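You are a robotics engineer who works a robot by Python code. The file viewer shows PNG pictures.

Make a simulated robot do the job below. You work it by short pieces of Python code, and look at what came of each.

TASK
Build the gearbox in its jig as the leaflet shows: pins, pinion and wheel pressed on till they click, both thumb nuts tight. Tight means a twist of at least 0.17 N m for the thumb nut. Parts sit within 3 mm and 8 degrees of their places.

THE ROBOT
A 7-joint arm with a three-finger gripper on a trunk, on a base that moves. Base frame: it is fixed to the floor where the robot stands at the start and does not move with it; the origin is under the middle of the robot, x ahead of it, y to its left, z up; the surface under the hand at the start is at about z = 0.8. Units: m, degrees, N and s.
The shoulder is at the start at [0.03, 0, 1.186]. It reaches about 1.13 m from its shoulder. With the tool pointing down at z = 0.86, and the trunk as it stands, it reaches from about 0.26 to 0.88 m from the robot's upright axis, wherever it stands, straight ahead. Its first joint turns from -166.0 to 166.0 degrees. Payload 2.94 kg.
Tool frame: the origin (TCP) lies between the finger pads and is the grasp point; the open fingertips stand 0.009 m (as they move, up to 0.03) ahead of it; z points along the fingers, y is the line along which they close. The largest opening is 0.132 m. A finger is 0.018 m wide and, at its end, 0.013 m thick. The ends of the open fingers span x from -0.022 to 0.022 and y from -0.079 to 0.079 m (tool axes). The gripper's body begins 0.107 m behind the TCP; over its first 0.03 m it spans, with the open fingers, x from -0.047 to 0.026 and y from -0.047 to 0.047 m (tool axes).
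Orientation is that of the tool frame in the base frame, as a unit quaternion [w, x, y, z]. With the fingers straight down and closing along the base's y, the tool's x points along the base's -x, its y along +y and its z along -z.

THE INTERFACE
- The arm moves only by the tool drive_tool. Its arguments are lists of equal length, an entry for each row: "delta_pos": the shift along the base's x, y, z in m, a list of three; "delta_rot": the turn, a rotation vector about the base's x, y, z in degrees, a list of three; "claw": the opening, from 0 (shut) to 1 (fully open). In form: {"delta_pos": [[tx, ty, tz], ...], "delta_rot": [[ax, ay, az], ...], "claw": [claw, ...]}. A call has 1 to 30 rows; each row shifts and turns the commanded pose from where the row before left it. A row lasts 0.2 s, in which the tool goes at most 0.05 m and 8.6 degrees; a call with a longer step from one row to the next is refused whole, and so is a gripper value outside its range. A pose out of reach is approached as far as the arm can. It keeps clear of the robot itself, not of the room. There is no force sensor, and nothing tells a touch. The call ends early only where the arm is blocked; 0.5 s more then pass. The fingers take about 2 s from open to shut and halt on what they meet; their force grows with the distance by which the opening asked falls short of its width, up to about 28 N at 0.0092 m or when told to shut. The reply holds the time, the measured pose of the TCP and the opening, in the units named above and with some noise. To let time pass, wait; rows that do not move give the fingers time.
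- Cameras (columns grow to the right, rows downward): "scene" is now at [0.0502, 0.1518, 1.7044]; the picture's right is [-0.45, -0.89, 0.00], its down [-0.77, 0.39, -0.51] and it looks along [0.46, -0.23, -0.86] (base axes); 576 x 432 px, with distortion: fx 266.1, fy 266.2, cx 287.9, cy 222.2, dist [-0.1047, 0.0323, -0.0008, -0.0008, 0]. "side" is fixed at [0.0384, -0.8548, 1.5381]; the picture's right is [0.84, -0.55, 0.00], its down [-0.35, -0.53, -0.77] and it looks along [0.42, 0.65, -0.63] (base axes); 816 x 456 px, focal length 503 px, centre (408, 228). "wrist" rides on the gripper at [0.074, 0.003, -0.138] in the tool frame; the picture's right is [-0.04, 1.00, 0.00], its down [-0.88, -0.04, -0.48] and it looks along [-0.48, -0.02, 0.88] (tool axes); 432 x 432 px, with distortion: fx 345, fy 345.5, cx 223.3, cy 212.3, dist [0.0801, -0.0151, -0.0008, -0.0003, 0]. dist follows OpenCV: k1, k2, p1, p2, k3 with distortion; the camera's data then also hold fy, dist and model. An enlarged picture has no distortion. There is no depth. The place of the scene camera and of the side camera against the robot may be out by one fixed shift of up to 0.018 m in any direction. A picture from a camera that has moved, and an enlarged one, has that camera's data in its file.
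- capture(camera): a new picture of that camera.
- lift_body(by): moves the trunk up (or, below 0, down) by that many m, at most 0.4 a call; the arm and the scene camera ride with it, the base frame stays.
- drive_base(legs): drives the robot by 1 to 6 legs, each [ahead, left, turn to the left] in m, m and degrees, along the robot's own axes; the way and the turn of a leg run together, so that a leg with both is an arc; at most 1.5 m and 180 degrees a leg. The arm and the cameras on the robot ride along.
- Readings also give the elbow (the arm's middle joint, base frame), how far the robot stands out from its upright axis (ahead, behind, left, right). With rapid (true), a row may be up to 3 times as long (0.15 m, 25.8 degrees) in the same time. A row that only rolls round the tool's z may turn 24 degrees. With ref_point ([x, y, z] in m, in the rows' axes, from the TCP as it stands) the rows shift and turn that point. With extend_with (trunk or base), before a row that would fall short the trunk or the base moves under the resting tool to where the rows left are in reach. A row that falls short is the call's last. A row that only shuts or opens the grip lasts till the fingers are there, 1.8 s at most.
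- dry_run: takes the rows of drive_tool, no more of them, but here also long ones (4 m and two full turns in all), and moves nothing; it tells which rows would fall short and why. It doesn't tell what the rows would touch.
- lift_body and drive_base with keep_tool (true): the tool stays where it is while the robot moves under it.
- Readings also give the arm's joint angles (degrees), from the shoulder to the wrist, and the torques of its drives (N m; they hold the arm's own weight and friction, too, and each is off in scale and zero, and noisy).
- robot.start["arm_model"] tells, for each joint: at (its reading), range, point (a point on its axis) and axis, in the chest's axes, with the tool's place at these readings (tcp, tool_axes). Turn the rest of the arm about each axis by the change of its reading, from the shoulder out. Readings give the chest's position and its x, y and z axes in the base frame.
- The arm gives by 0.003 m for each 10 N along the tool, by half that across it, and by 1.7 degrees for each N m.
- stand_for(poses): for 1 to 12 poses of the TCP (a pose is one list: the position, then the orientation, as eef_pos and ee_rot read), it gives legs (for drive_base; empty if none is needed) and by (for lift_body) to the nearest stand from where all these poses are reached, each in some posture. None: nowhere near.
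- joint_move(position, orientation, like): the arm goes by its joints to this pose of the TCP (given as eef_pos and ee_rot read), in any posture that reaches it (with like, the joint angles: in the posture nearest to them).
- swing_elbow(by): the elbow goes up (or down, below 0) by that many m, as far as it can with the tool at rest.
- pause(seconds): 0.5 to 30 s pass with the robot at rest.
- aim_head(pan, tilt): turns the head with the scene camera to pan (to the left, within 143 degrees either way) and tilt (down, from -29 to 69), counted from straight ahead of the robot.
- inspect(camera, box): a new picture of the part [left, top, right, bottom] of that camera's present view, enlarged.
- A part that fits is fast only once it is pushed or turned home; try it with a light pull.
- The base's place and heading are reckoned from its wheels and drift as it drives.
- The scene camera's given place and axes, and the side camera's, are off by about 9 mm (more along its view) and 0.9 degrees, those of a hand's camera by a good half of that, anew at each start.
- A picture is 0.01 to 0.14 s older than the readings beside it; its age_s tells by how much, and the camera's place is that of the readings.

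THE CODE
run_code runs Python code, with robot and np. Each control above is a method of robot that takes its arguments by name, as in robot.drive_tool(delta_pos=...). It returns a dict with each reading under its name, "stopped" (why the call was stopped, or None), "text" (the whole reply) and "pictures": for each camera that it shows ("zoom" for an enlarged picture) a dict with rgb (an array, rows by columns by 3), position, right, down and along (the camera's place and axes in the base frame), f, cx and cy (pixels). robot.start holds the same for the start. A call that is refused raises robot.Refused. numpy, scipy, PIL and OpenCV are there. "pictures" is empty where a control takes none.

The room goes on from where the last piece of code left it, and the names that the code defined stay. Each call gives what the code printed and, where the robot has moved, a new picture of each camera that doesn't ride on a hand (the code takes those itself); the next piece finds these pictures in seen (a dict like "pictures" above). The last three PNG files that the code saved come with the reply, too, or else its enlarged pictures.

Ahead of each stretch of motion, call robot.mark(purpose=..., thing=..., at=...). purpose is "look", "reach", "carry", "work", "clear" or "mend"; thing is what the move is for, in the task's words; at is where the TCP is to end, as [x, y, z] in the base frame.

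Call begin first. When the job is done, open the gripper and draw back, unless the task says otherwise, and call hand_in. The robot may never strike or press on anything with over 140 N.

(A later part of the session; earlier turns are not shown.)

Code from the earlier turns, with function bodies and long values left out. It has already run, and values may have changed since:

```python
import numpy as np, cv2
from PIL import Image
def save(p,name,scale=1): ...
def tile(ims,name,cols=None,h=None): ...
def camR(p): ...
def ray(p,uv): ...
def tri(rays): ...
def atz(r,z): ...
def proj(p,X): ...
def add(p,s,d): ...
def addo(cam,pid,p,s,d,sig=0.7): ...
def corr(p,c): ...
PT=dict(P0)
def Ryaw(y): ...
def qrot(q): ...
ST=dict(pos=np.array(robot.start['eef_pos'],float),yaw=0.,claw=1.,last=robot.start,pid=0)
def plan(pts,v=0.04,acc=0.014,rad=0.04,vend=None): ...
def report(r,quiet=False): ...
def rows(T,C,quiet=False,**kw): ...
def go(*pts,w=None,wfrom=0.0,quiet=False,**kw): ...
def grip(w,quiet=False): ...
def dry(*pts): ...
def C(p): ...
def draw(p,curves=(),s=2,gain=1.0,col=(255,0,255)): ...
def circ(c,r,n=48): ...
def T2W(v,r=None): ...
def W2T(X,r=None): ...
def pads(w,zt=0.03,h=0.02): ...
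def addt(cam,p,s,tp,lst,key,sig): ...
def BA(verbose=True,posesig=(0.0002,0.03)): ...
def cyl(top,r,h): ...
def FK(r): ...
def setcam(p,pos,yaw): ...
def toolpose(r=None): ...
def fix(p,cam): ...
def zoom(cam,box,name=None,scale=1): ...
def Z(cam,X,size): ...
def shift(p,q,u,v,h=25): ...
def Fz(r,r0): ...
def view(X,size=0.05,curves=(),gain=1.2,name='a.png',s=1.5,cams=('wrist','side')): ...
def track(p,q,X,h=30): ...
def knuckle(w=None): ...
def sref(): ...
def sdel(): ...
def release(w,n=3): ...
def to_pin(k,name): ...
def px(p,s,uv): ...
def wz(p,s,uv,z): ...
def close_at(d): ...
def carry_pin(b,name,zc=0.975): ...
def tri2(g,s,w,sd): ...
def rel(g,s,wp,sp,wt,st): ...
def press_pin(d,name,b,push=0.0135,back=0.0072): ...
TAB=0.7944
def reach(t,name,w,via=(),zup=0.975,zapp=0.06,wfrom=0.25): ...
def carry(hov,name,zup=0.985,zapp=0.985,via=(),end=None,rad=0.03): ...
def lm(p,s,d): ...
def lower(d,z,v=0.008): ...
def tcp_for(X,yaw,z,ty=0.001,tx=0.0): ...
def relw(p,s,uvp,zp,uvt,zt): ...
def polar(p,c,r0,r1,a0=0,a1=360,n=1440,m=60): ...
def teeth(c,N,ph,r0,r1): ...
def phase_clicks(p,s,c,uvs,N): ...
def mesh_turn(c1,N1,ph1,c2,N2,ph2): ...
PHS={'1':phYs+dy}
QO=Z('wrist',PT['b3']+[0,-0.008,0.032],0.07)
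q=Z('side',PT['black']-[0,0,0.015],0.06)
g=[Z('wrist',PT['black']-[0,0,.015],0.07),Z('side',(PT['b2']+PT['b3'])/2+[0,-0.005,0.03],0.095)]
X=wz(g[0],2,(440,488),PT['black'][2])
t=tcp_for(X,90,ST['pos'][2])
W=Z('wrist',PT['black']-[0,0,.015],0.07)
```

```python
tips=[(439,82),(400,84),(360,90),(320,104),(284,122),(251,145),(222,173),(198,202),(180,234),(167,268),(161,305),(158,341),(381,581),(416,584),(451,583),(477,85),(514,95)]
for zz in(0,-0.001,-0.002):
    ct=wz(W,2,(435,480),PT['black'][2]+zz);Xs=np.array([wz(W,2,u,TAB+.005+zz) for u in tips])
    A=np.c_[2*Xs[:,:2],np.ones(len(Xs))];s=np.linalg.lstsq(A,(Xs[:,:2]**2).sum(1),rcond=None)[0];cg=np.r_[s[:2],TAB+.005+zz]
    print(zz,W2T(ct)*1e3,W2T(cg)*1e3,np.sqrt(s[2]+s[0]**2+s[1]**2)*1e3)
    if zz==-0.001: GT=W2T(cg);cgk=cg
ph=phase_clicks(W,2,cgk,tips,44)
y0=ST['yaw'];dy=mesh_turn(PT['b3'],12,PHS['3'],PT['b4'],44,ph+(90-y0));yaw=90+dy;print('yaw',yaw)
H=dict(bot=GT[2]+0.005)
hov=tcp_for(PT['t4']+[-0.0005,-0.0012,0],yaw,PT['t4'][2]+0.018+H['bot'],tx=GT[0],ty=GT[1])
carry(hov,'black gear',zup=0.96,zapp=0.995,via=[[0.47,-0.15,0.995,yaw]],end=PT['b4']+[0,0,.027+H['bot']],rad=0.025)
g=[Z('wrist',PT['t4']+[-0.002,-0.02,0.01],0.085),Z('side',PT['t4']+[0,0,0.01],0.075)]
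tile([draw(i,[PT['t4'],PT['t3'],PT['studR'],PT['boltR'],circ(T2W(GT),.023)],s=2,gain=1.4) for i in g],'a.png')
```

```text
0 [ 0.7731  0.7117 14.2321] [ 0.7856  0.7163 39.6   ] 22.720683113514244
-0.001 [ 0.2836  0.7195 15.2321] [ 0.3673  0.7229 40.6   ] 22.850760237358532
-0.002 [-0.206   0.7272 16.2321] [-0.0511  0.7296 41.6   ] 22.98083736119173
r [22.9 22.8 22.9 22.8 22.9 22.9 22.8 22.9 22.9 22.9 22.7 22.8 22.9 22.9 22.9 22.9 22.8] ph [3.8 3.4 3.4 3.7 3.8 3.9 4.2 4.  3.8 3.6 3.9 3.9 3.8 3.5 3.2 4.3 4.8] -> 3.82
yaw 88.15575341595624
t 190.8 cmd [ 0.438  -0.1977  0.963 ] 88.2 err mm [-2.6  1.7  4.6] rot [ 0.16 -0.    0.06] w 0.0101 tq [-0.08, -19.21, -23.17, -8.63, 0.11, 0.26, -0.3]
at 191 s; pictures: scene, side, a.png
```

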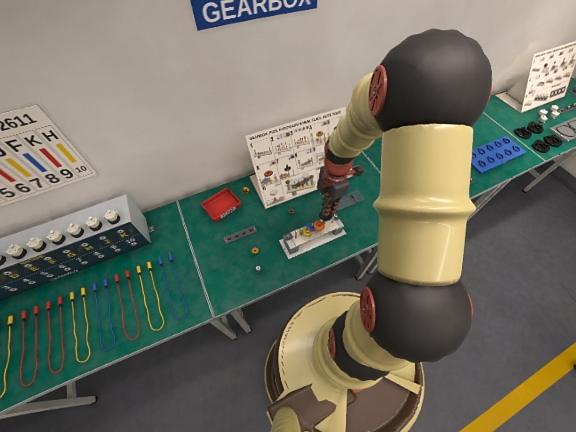

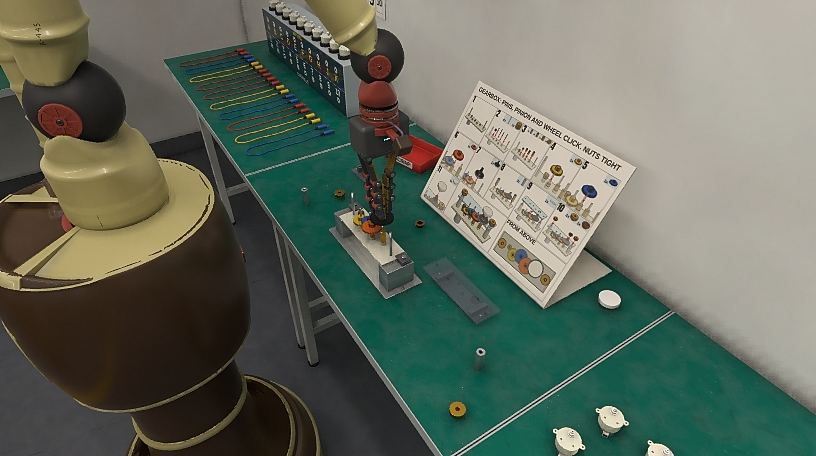

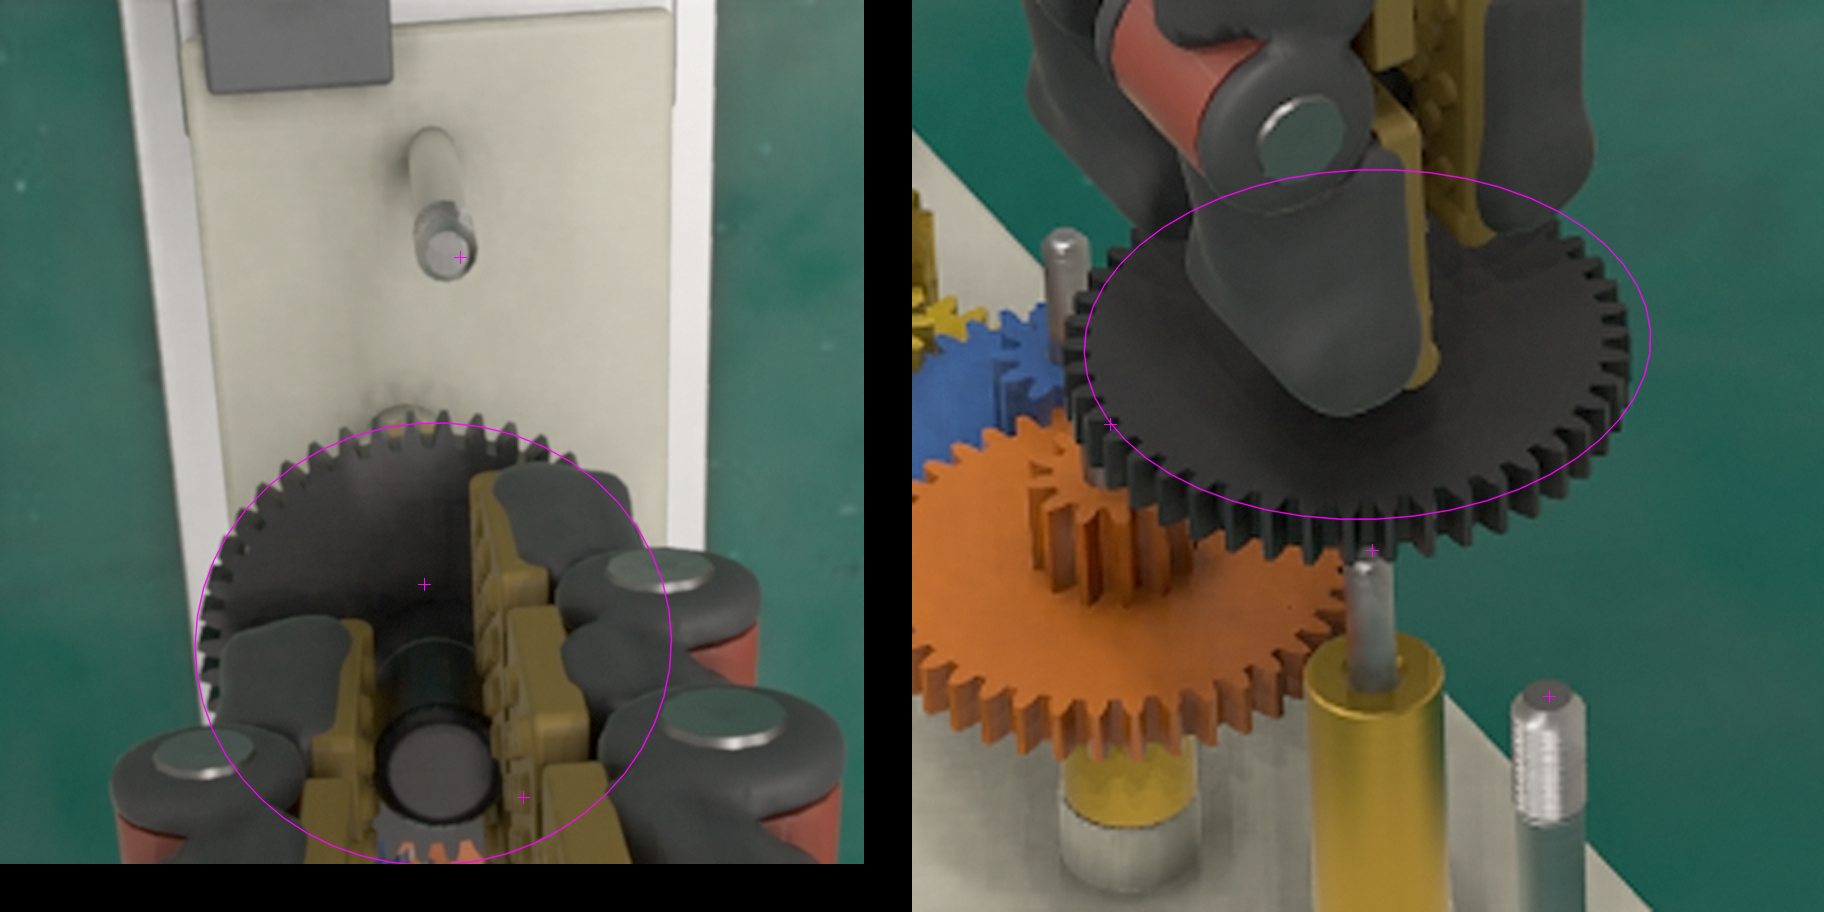

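```python
lm(g[0],2,dict(studR=(446,254)))
r0=ST['last'];p0=ST['pos'].copy();a=p0+[0.0013,0.00015,0]
r=go(a-[0,0,0.008],a-[0,0,0.016],v=0.006,acc=0.004,rad=0.004,vend=0.003)
g=[Z('wrist',PT['t4']+[-0.002,-0.02,0.01],0.085),Z('side',PT['t4']+[0,0,0.0],0.075)]
tile([draw(i,[PT['t4'],PT['t3'],PT['studR'],PT['boltR'],circ(T2W(GT),.023)],s=1.5,gain=1.4) for i in g],'a.png')
```

```text
studR appears off by [ 1.24 -0.36  0.  ]
t 192.1 cmd [ 0.4393 -0.1975  0.947 ] 88.2 err mm [-2.4  2.1  3.8] rot [ 0.16 -0.    0.06] w 0.0101 tq [0.14, -20.88, -23.19, -7.86, 0.18, 0.08, -0.33]
at 192 s; pictures: scene, side, a.png
```

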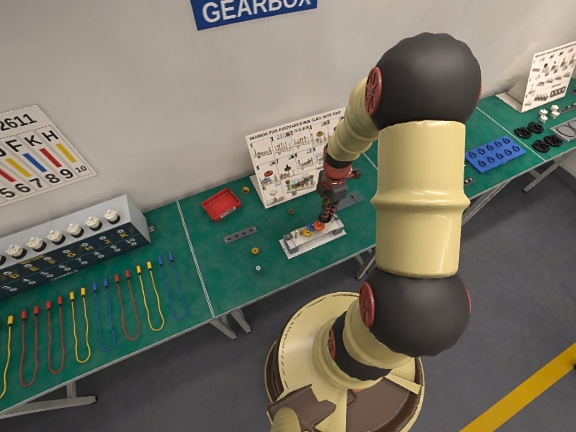

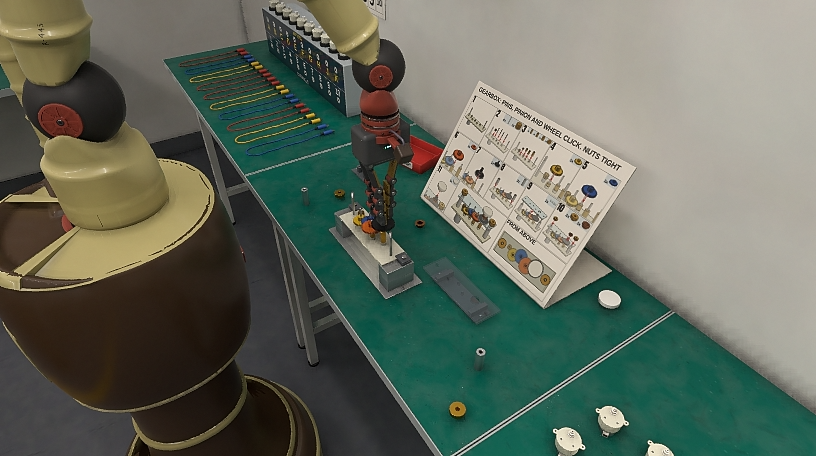

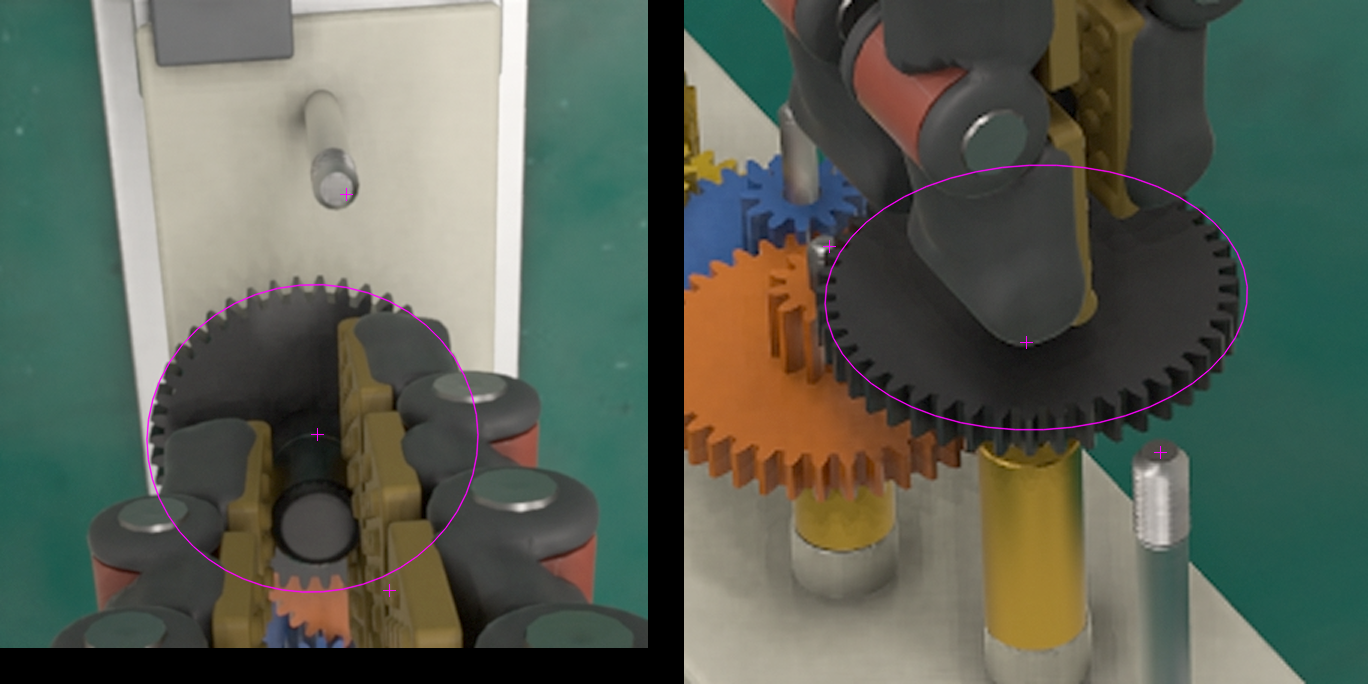

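```python
r0=ST['last'];sref()
r=go([ST['pos'][0]+0.0001,ST['pos'][1]-0.0001,0.8866+H['bot']+0.0005],v=0.004,acc=0.003,vend=0.002);print(Fz(r,r0));sdel()
g=[Z('wrist',PT['t4']+[-0.002,-0.015,0.005],0.085),Z('side',PT['t4']+[0,0,-0.003],0.075)]
tile([draw(i,[PT['t3'],PT['studR'],PT['boltR'],circ(PT['b4']+[0,0,.032],.023)],s=2,gain=1.4) for i in g],'a.png')
```

```text
t 193.6 cmd [ 0.4394 -0.1976  0.9327] 88.2 err mm [-2.   1.8  4.8] rot [ 0.16 -0.    0.06] w 0.0101 tq [0.05, -20.31, -23.53, -7.59, 0.13, 0.26, -0.3] 
[ 0.5 -0.2 -0.2]
  hand moved [ -0.16   0.1  -15.71] 0.95 cmd moved [  0.1  -0.1 -14.3]
at 194 s; pictures: scene, side, a.png
```

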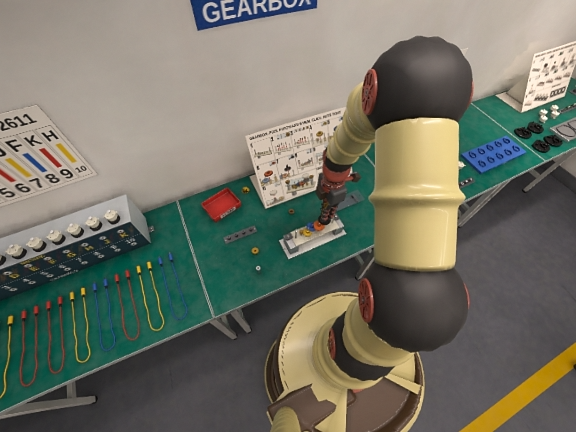

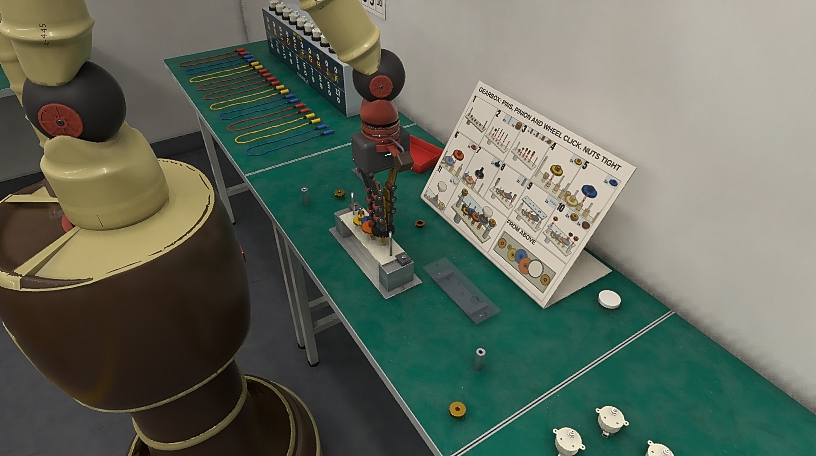

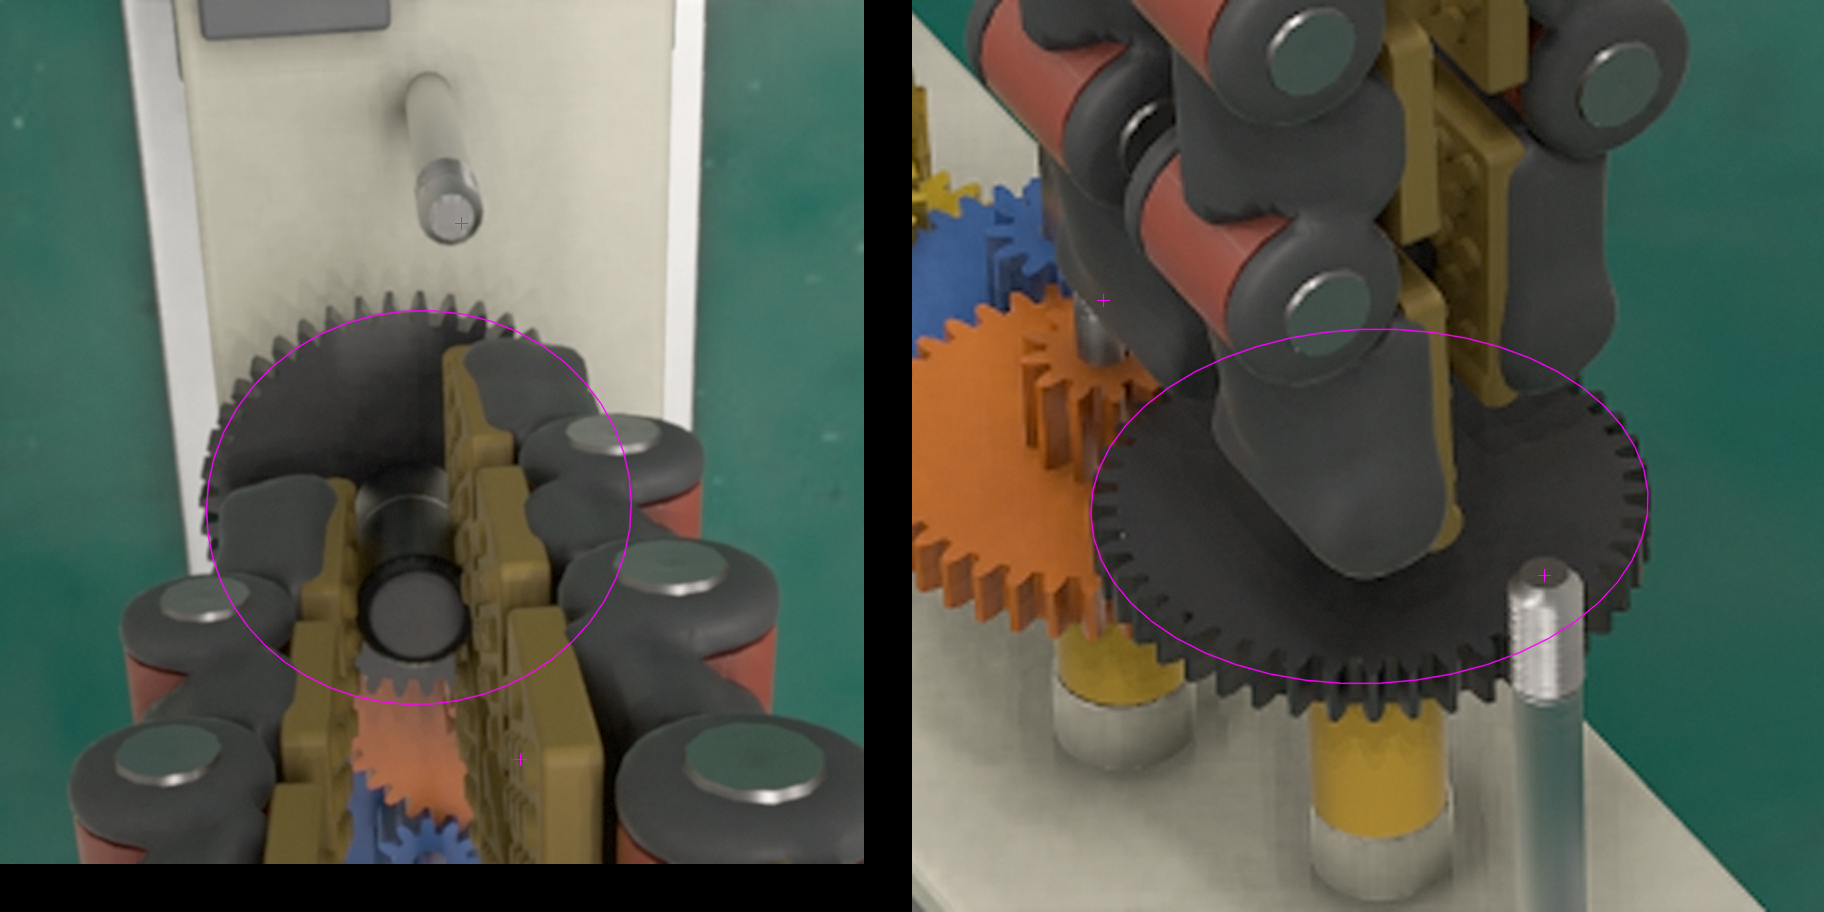

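```python
robot.mark(purpose='clear',thing='black gear',at=[0.4394,-0.1976,0.97])
release(0.021)
t=tcp_for(PT['pilB']+[-0.0008,0.0005,0],90,PT['pilB'][2]+0.018,ty=0.0006)
reach(t,'first pillar',0.026,zup=0.99,zapp=0.93)
g=[Z('wrist',PT['pilB']-[0,0,.015],0.06),Z('scene',(PT['b2']+PT['b3'])/2+[0,-0.005,0.03],0.13)]
tile([draw(g[0],[circ(PT['pilB'],.007)],s=2,gain=1.3),draw(g[1],[PT['t'+k] for k in'123']+[PT['studL'],PT['studR'],PT['b4']+[0,0,.057]],s=2)],'a.png')
```

```text
t 198.3 cmd [ 0.4373 -0.498   0.8555] 90.0 err mm [-2.9  0.2  4.3] rot [ 0.    0.   -0.16] w 0.026 tq [0.37, -31.58, -27.11, -9.35, 0.08, 0.16, -0.36]
at 198 s; pictures: scene, side, a.png
```

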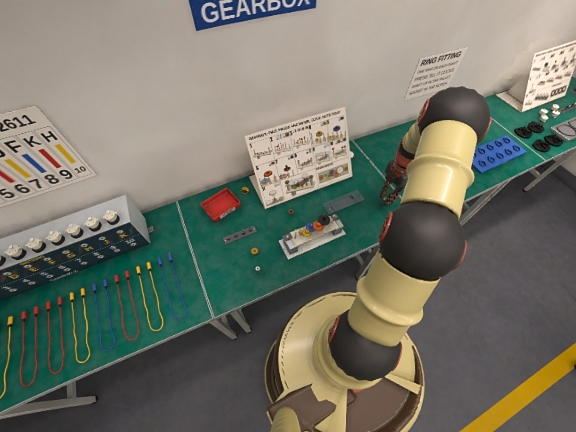

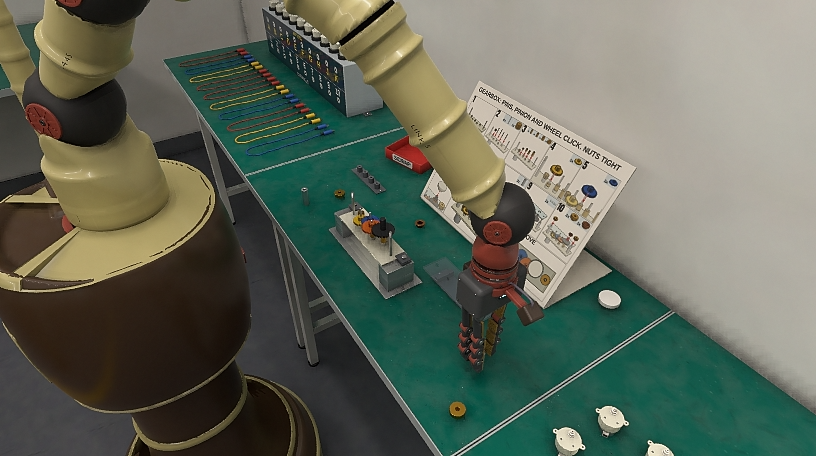

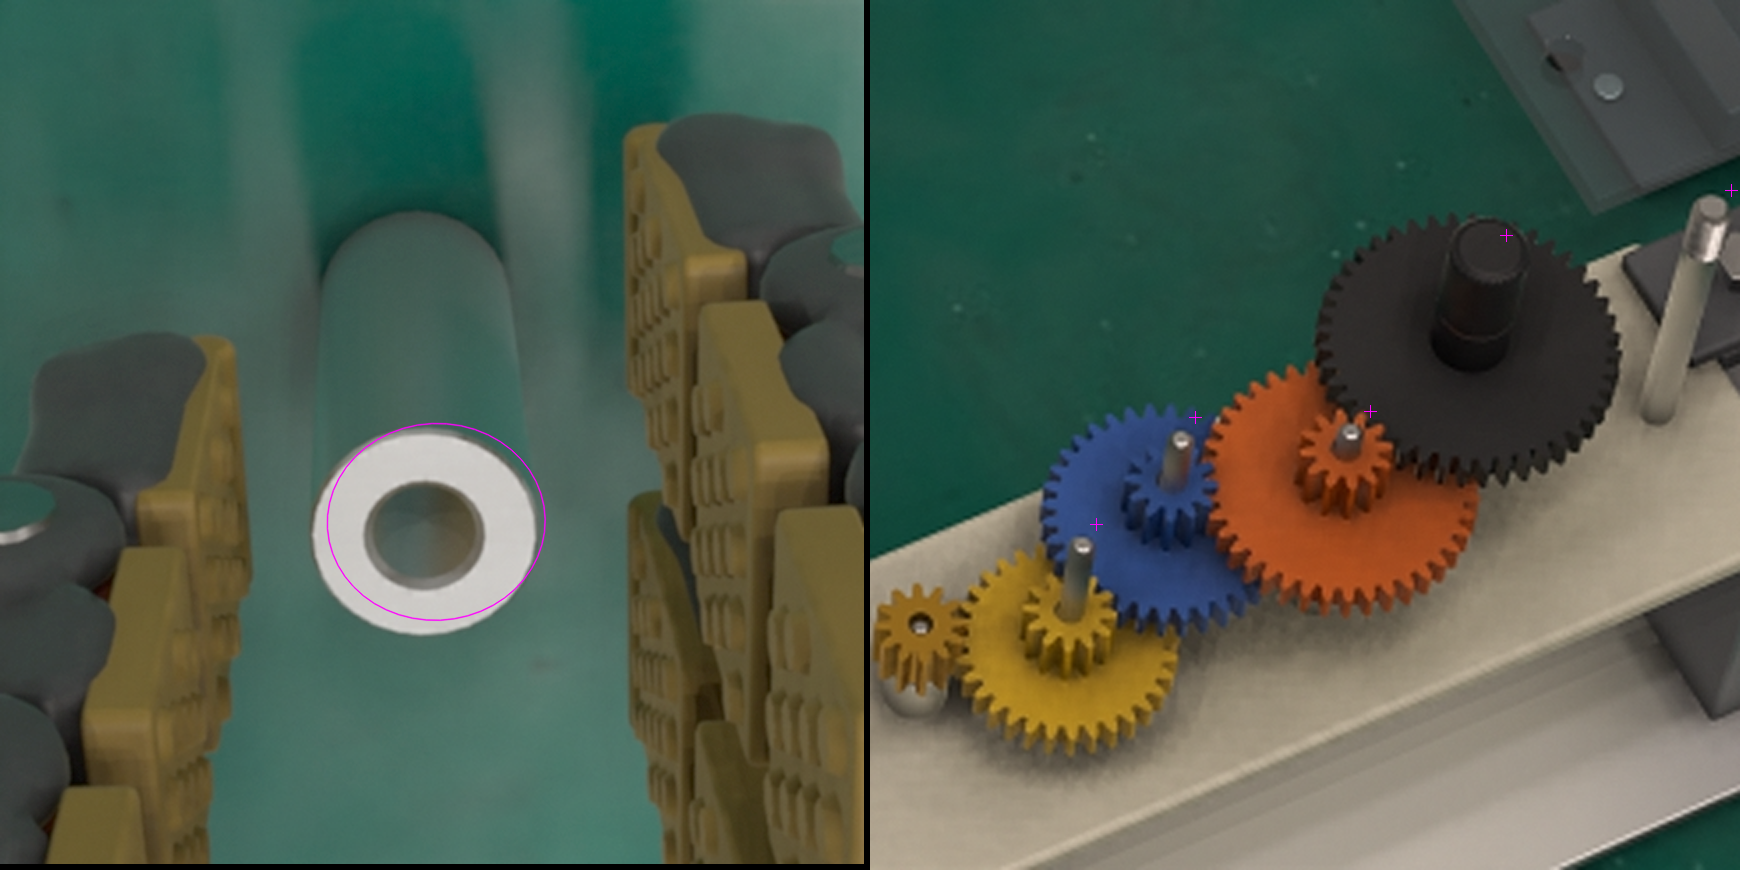

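```python
X=wz(g[0],2,(424,535),PT['pilB'][2]);print(W2T(X)*1e3);t=tcp_for(X,90,ST['pos'][2],ty=0.0006);close_at(t[:3]-ST['pos'])
H=dict(top=0.018,bot=0.061)
hov=tcp_for(PT['studR']+[0.0005,-0.0005,0],90,PT['studR'][2]+0.020+H['bot'],ty=0.0006)
carry(hov,'first pillar',zup=0.95,zapp=1.012,via=[[0.434,-0.28,1.012,90]],end=[*PT['studR'][:2],0.923],rad=0.02)
g=view(PT['studR']+[0,0,0.025],0.055,[PT['studR']],s=2,gain=1.2)
```

```text
[-0.2945 -0.986  18.    ]
t 199.7 cmd [ 0.4389 -0.4977  0.8555] 90.0 err mm [-2.6  2.1  5.7] rot [ 0.    0.   -0.16] w 0.0134 tq [0.22, -32.22, -26.87, -9.33, 0.06, 0.14, -0.3] 
t 203.2 cmd [ 0.4332 -0.2337  0.9926] 90.0 err mm [-2.4  0.6  4. ] rot [ 0.08  0.08 -0.16] w 0.0134 tq [0.56, -20.2, -23.63, -8.82, 0.19, 0.08, -0.39]
at 203 s; pictures: scene, side, a.png
```

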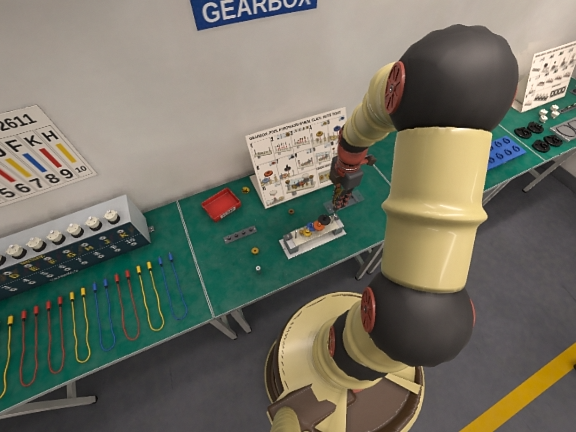

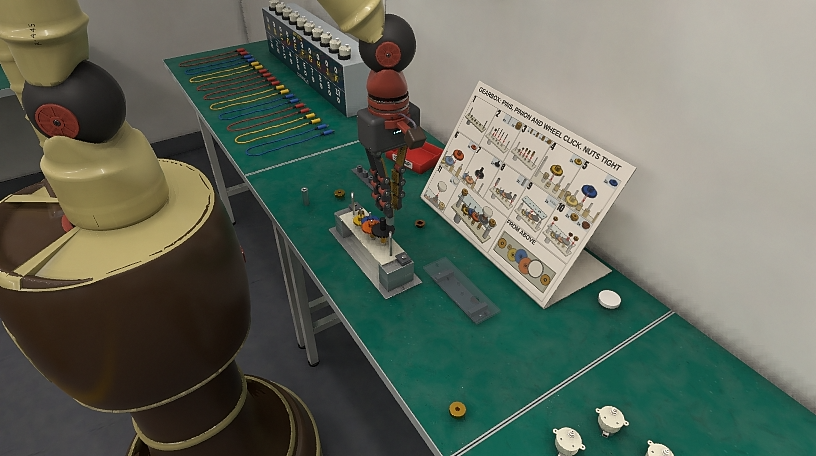

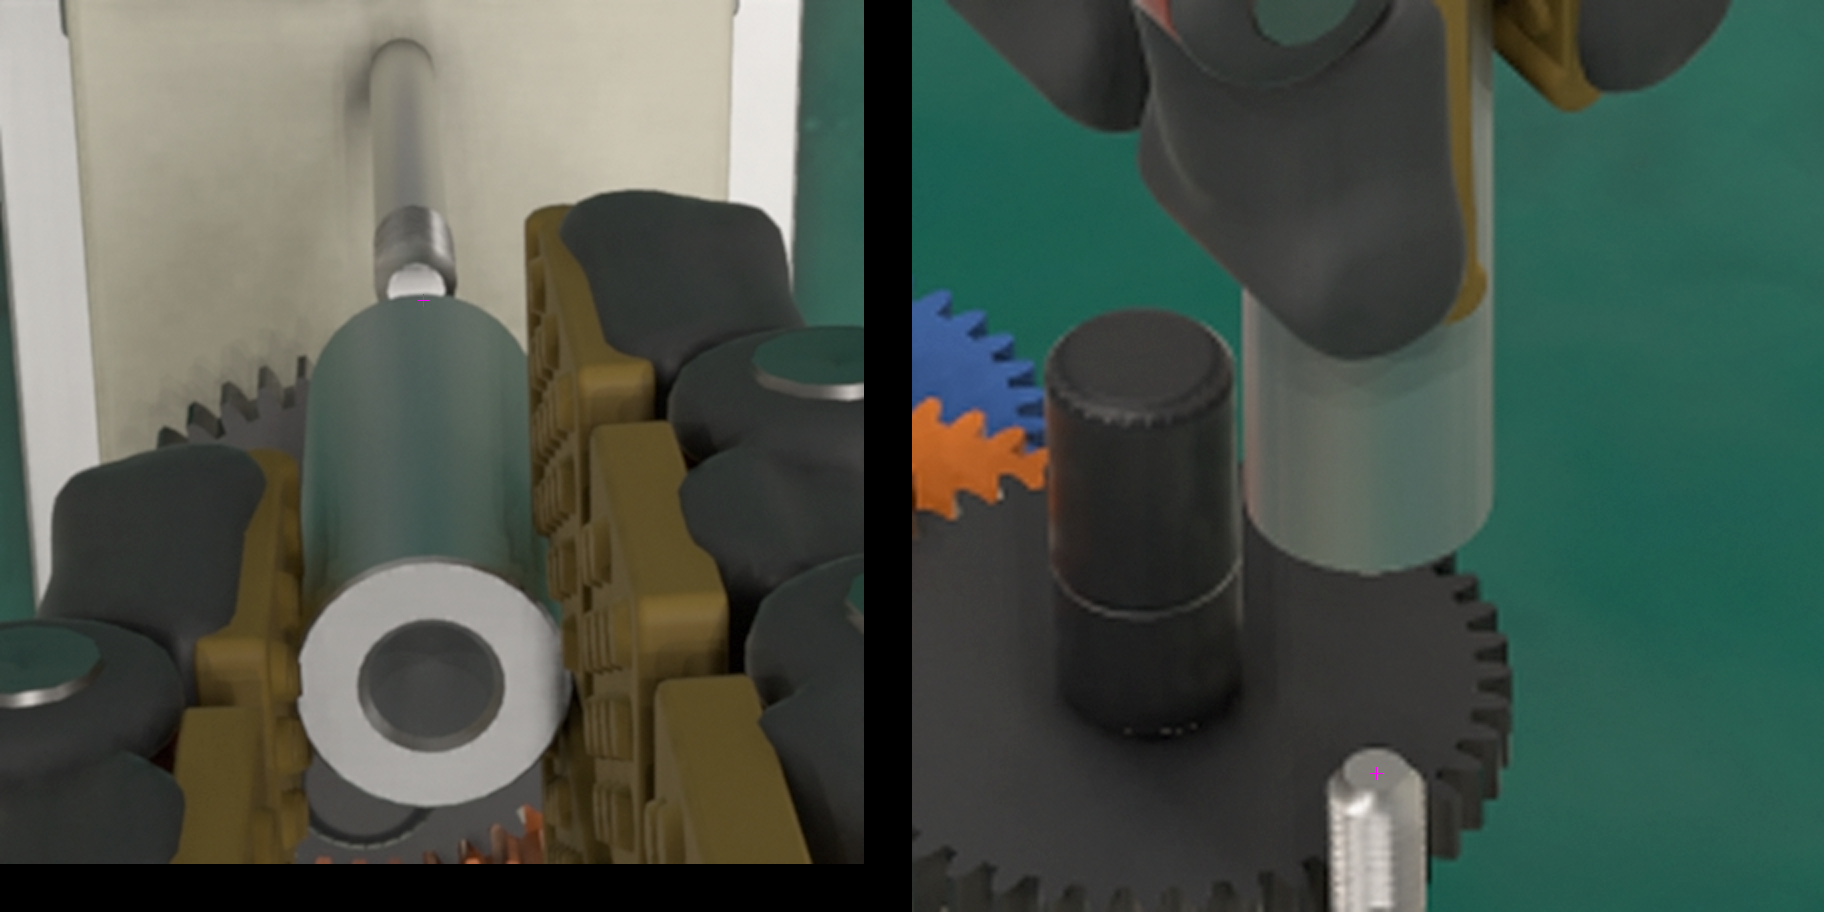

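```python
d=relw(g[0],2,(432,685),ST['pos'][2]-H['top']-0.0007,(417,292),PT['studR'][2])
assert np.abs(d[:2]).max()<0.002
lower(d,0.9235,v=0.01)
g=view(PT['studR']-[0,0,0.015],0.07,[PT['studR']],gain=1.2)
```

```text
part in tool [-0.51  0.31 18.7 ] target [ 0.4326 -0.2338  0.9116] target-part [ -0.36  -0.58 -62.3 ]
t 205.8 cmd [ 0.4329 -0.2343  0.9235] 90.0 err mm [-1.5  1.4  4.4] rot [ 0.    0.   -0.16] w 0.0134 tq [0.24, -20.97, -23.35, -8.08, -0.06, 0.18, -0.28] 
F [ 0.7 -0.1 -0.7]
at 206 s; pictures: scene, side, a.png
```

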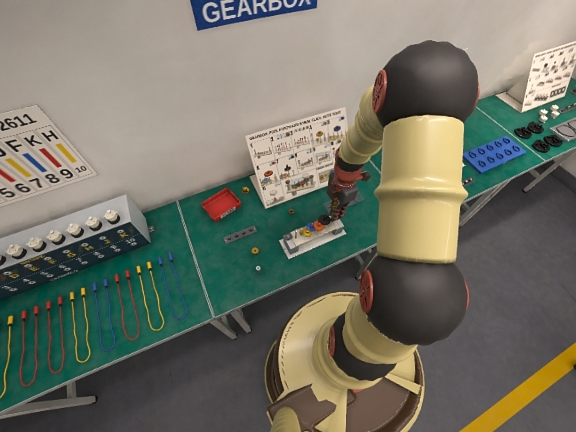

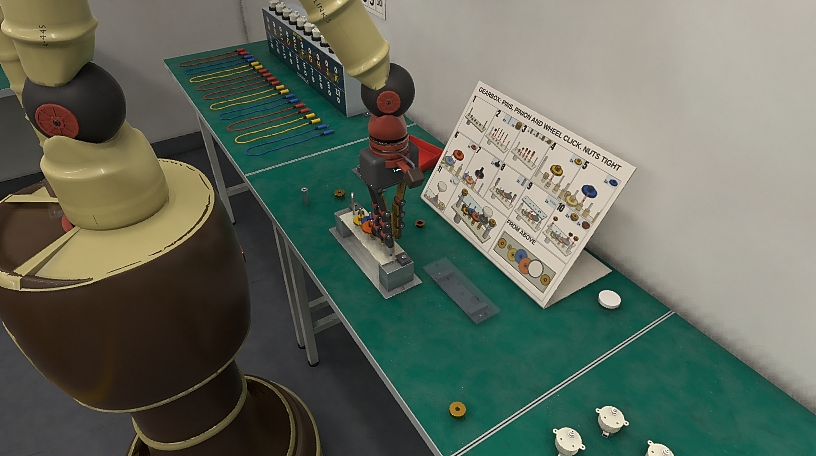

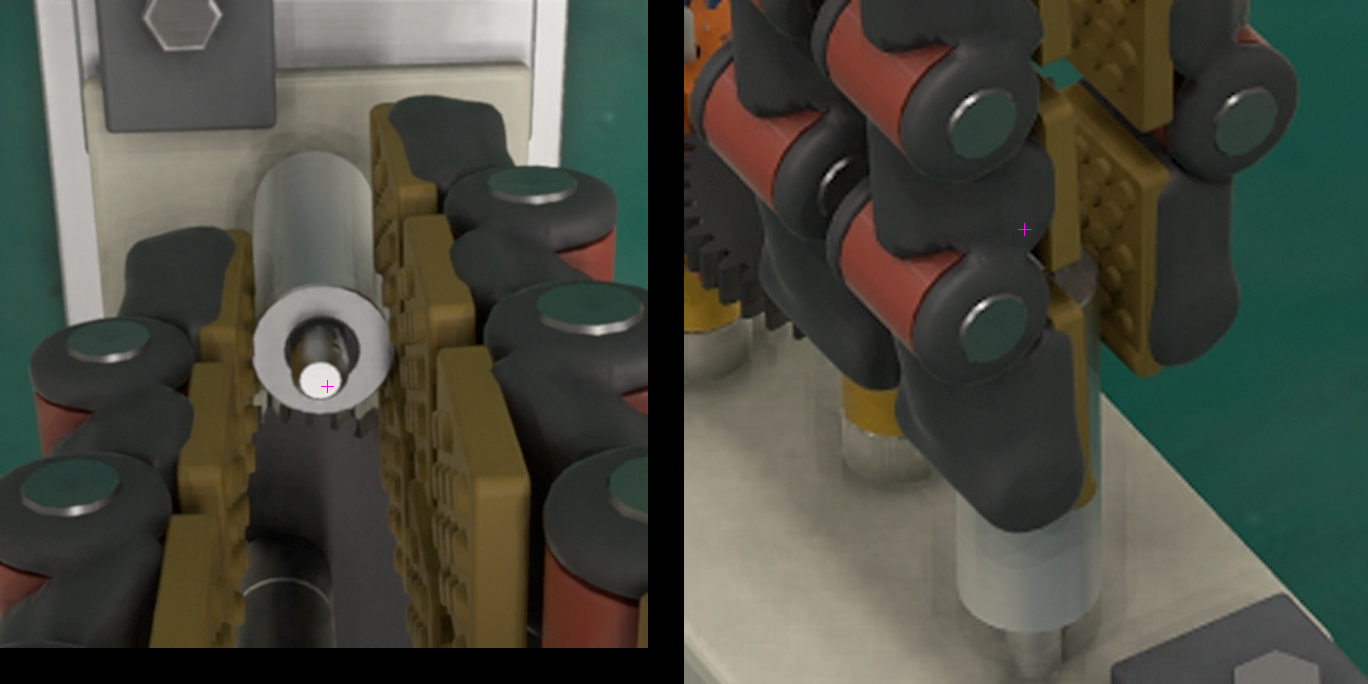

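```python
robot.mark(purpose='clear',thing='first pillar',at=[0.433,-0.234,0.98])
release(0.022)
t=tcp_for(PT['pilA']+[0.0,-0.001,0],90,PT['pilA'][2]+0.014,ty=0.0006)
reach(t,'second pillar',0.026,zup=0.995,zapp=0.94,via=[[0.41,-0.03,0.985,90]])
g=[Z('wrist',PT['pilA']-[0,0,.015],0.06),Z('side',PT['studR']+[0,0.02,-0.025],0.11)]
tile([draw(g[0],[circ(PT['pilA'],.007)],s=1.5,gain=1.3),draw(g[1],[circ(PT['studR']-[0,0,.0165],.0072),PT['b4']+[0,0,.057]],s=1.5)],'a.png')
```

```text
t 211.3 cmd [0.3957 0.0852 0.8515] 90.0 err mm [-1.9  3.1  4.7] rot [-0.16  0.   -0.16] w 0.0255 tq [0.57, -18.26, -20.86, -4.7, 0.06, 0.15, -0.32]
at 211 s; pictures: scene, side, a.png
```

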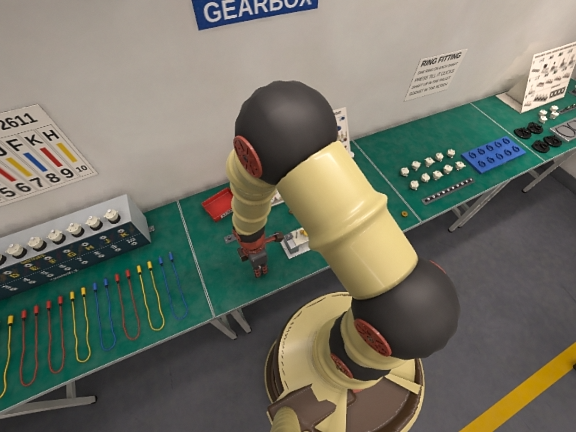

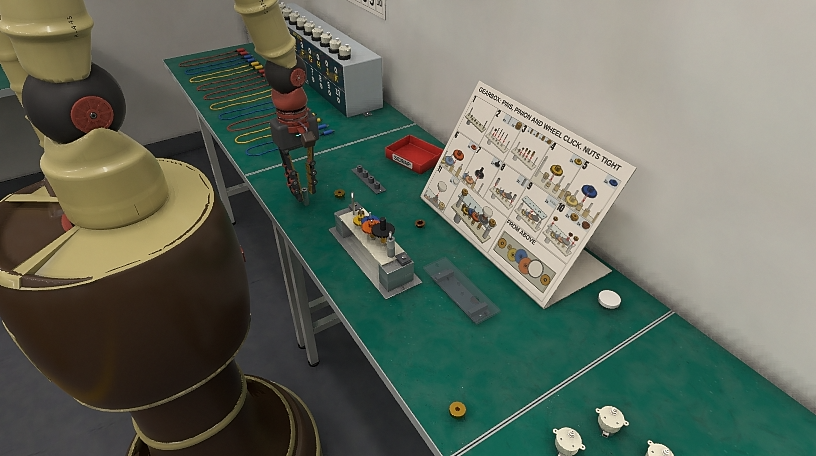

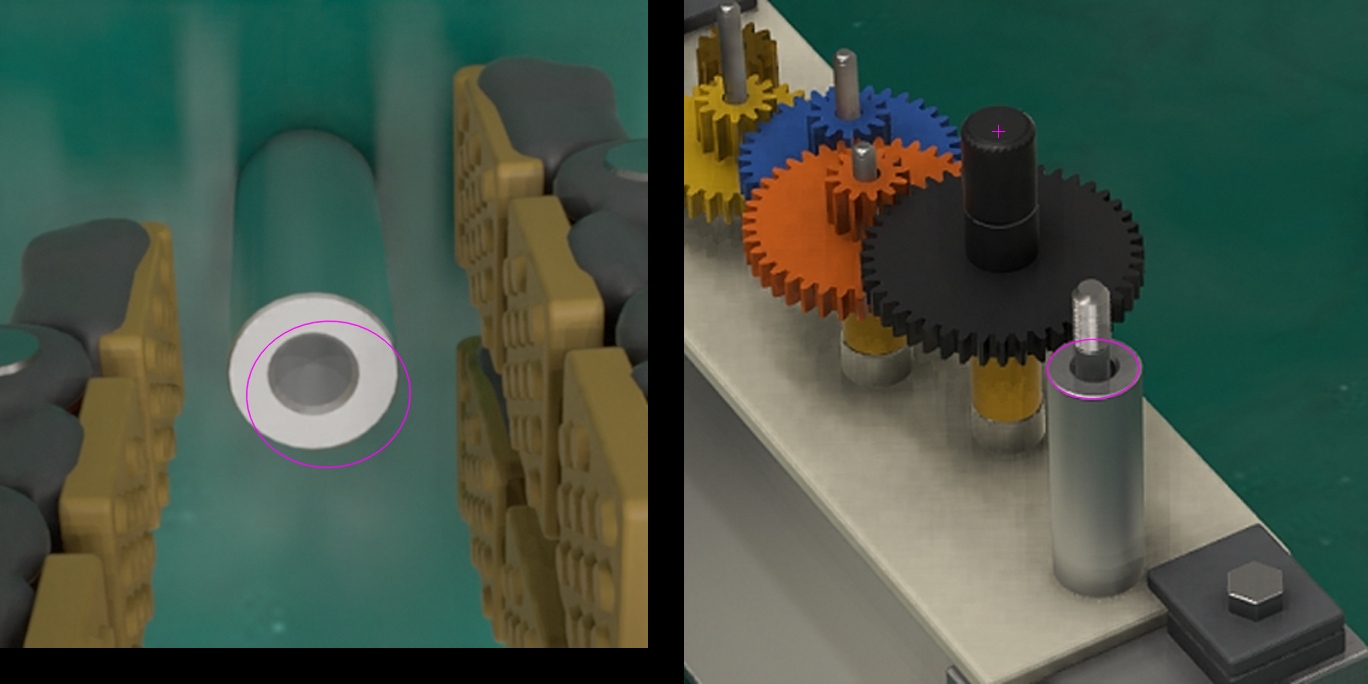

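```python
X=wz(g[0],1.5,(313,373),PT['pilA'][2]);print(W2T(X)*1e3);t=tcp_for(X,90,ST['pos'][2],ty=0.0006);close_at(t[:3]-ST['pos'])
H=dict(top=0.0145,bot=0.0575)
hov=tcp_for(PT['studL']+[0.0005,-0.001,0],90,PT['studL'][2]+0.020+H['bot'],ty=0.0006)
carry(hov,'second pillar',zup=0.96,zapp=1.008,via=[[0.43,-0.04,1.008,90]],end=[*PT['studL'][:2],0.910],rad=0.02)
g=view(PT['studL']+[0,0,0.025],0.055,[PT['studL']],s=2,gain=1.2,cams=('wrist',))
```

```text
[ 1.1814 -0.59   14.    ]
t 212.6 cmd [0.3969 0.084  0.8515] 90.0 err mm [-3.2  1.1  4.4] rot [-0.24  0.08 -0.16] w 0.0141 tq [0.04, -18.3, -20.91, -4.77, 0.09, 0.18, -0.3] 
t 215.8 cmd [ 0.4367 -0.0817  0.9893] 90.0 err mm [-2.  -0.2  4.5] rot [-0.16  0.16 -0.16] w 0.0141 tq [0.07, -16.1, -21.9, -8.83, 0.18, 0.09, -0.28]
at 216 s; pictures: scene, side, a.png
```

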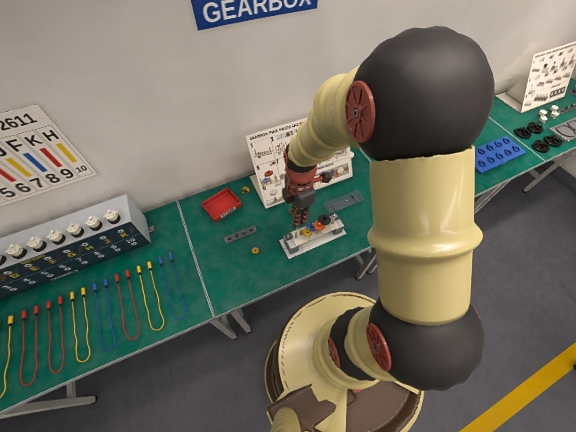

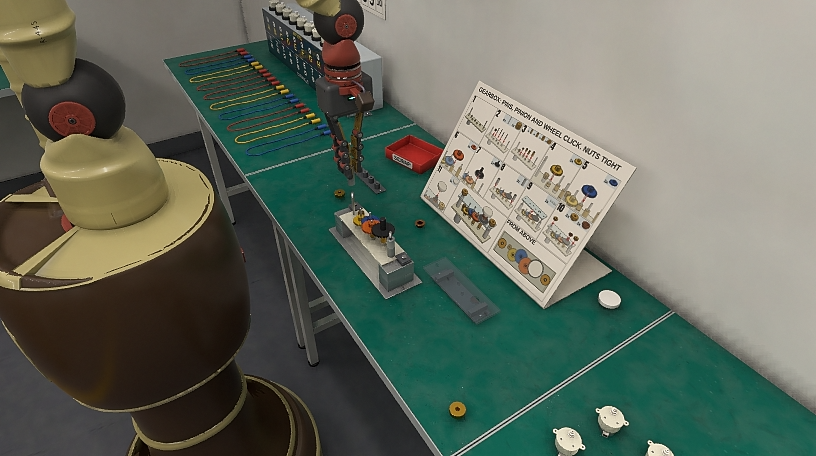

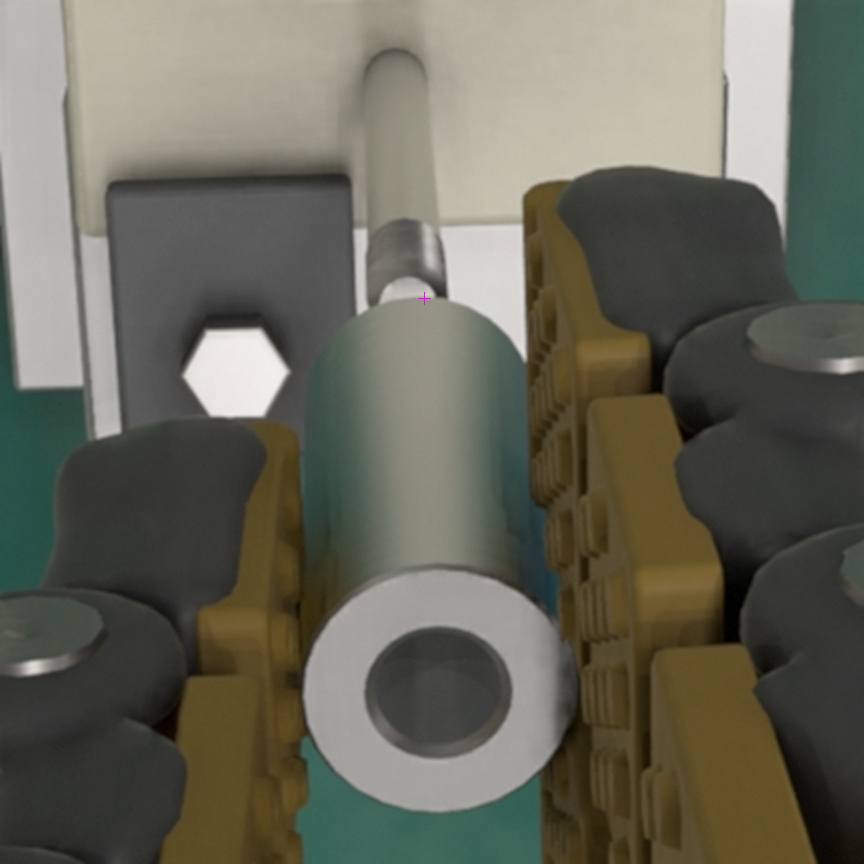

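```python
d=relw(g[0],2,(438,692),ST['pos'][2]-H['top'],(408,305),PT['studL'][2])
QP=Z('wrist',PT['t2']+[-0.005,0.008,-0.005],0.09)
Image.fromarray(draw(QP,[PT[k] for k in('t1','t2','t3','shaft')],s=2,gain=1.2)).save('b.png')
assert np.abs(d[:2]).max()<0.0025
lower(d,0.8523+H['bot']+0.001,v=0.01)
g=view(PT['studL']-[0,0,0.02],0.07,[PT['studL']],gain=1.2)
```

```text
part in tool [-0.71  0.59 14.5 ] target [ 0.4367 -0.0802  0.9118] target-part [  0.61   0.79 -63.  ]
t 218.7 cmd [ 0.4373 -0.0809  0.9108] 90.0 err mm [-1.4  1.9  5.1] rot [-0.16  0.   -0.16] w 0.0132 tq [-0.19, -18.6, -21.81, -6.76, 0.05, 0.15, -0.26] 
F [ 1.1 -0.2 -2.4]
at 219 s; pictures: scene, side, b.png, a.png
```

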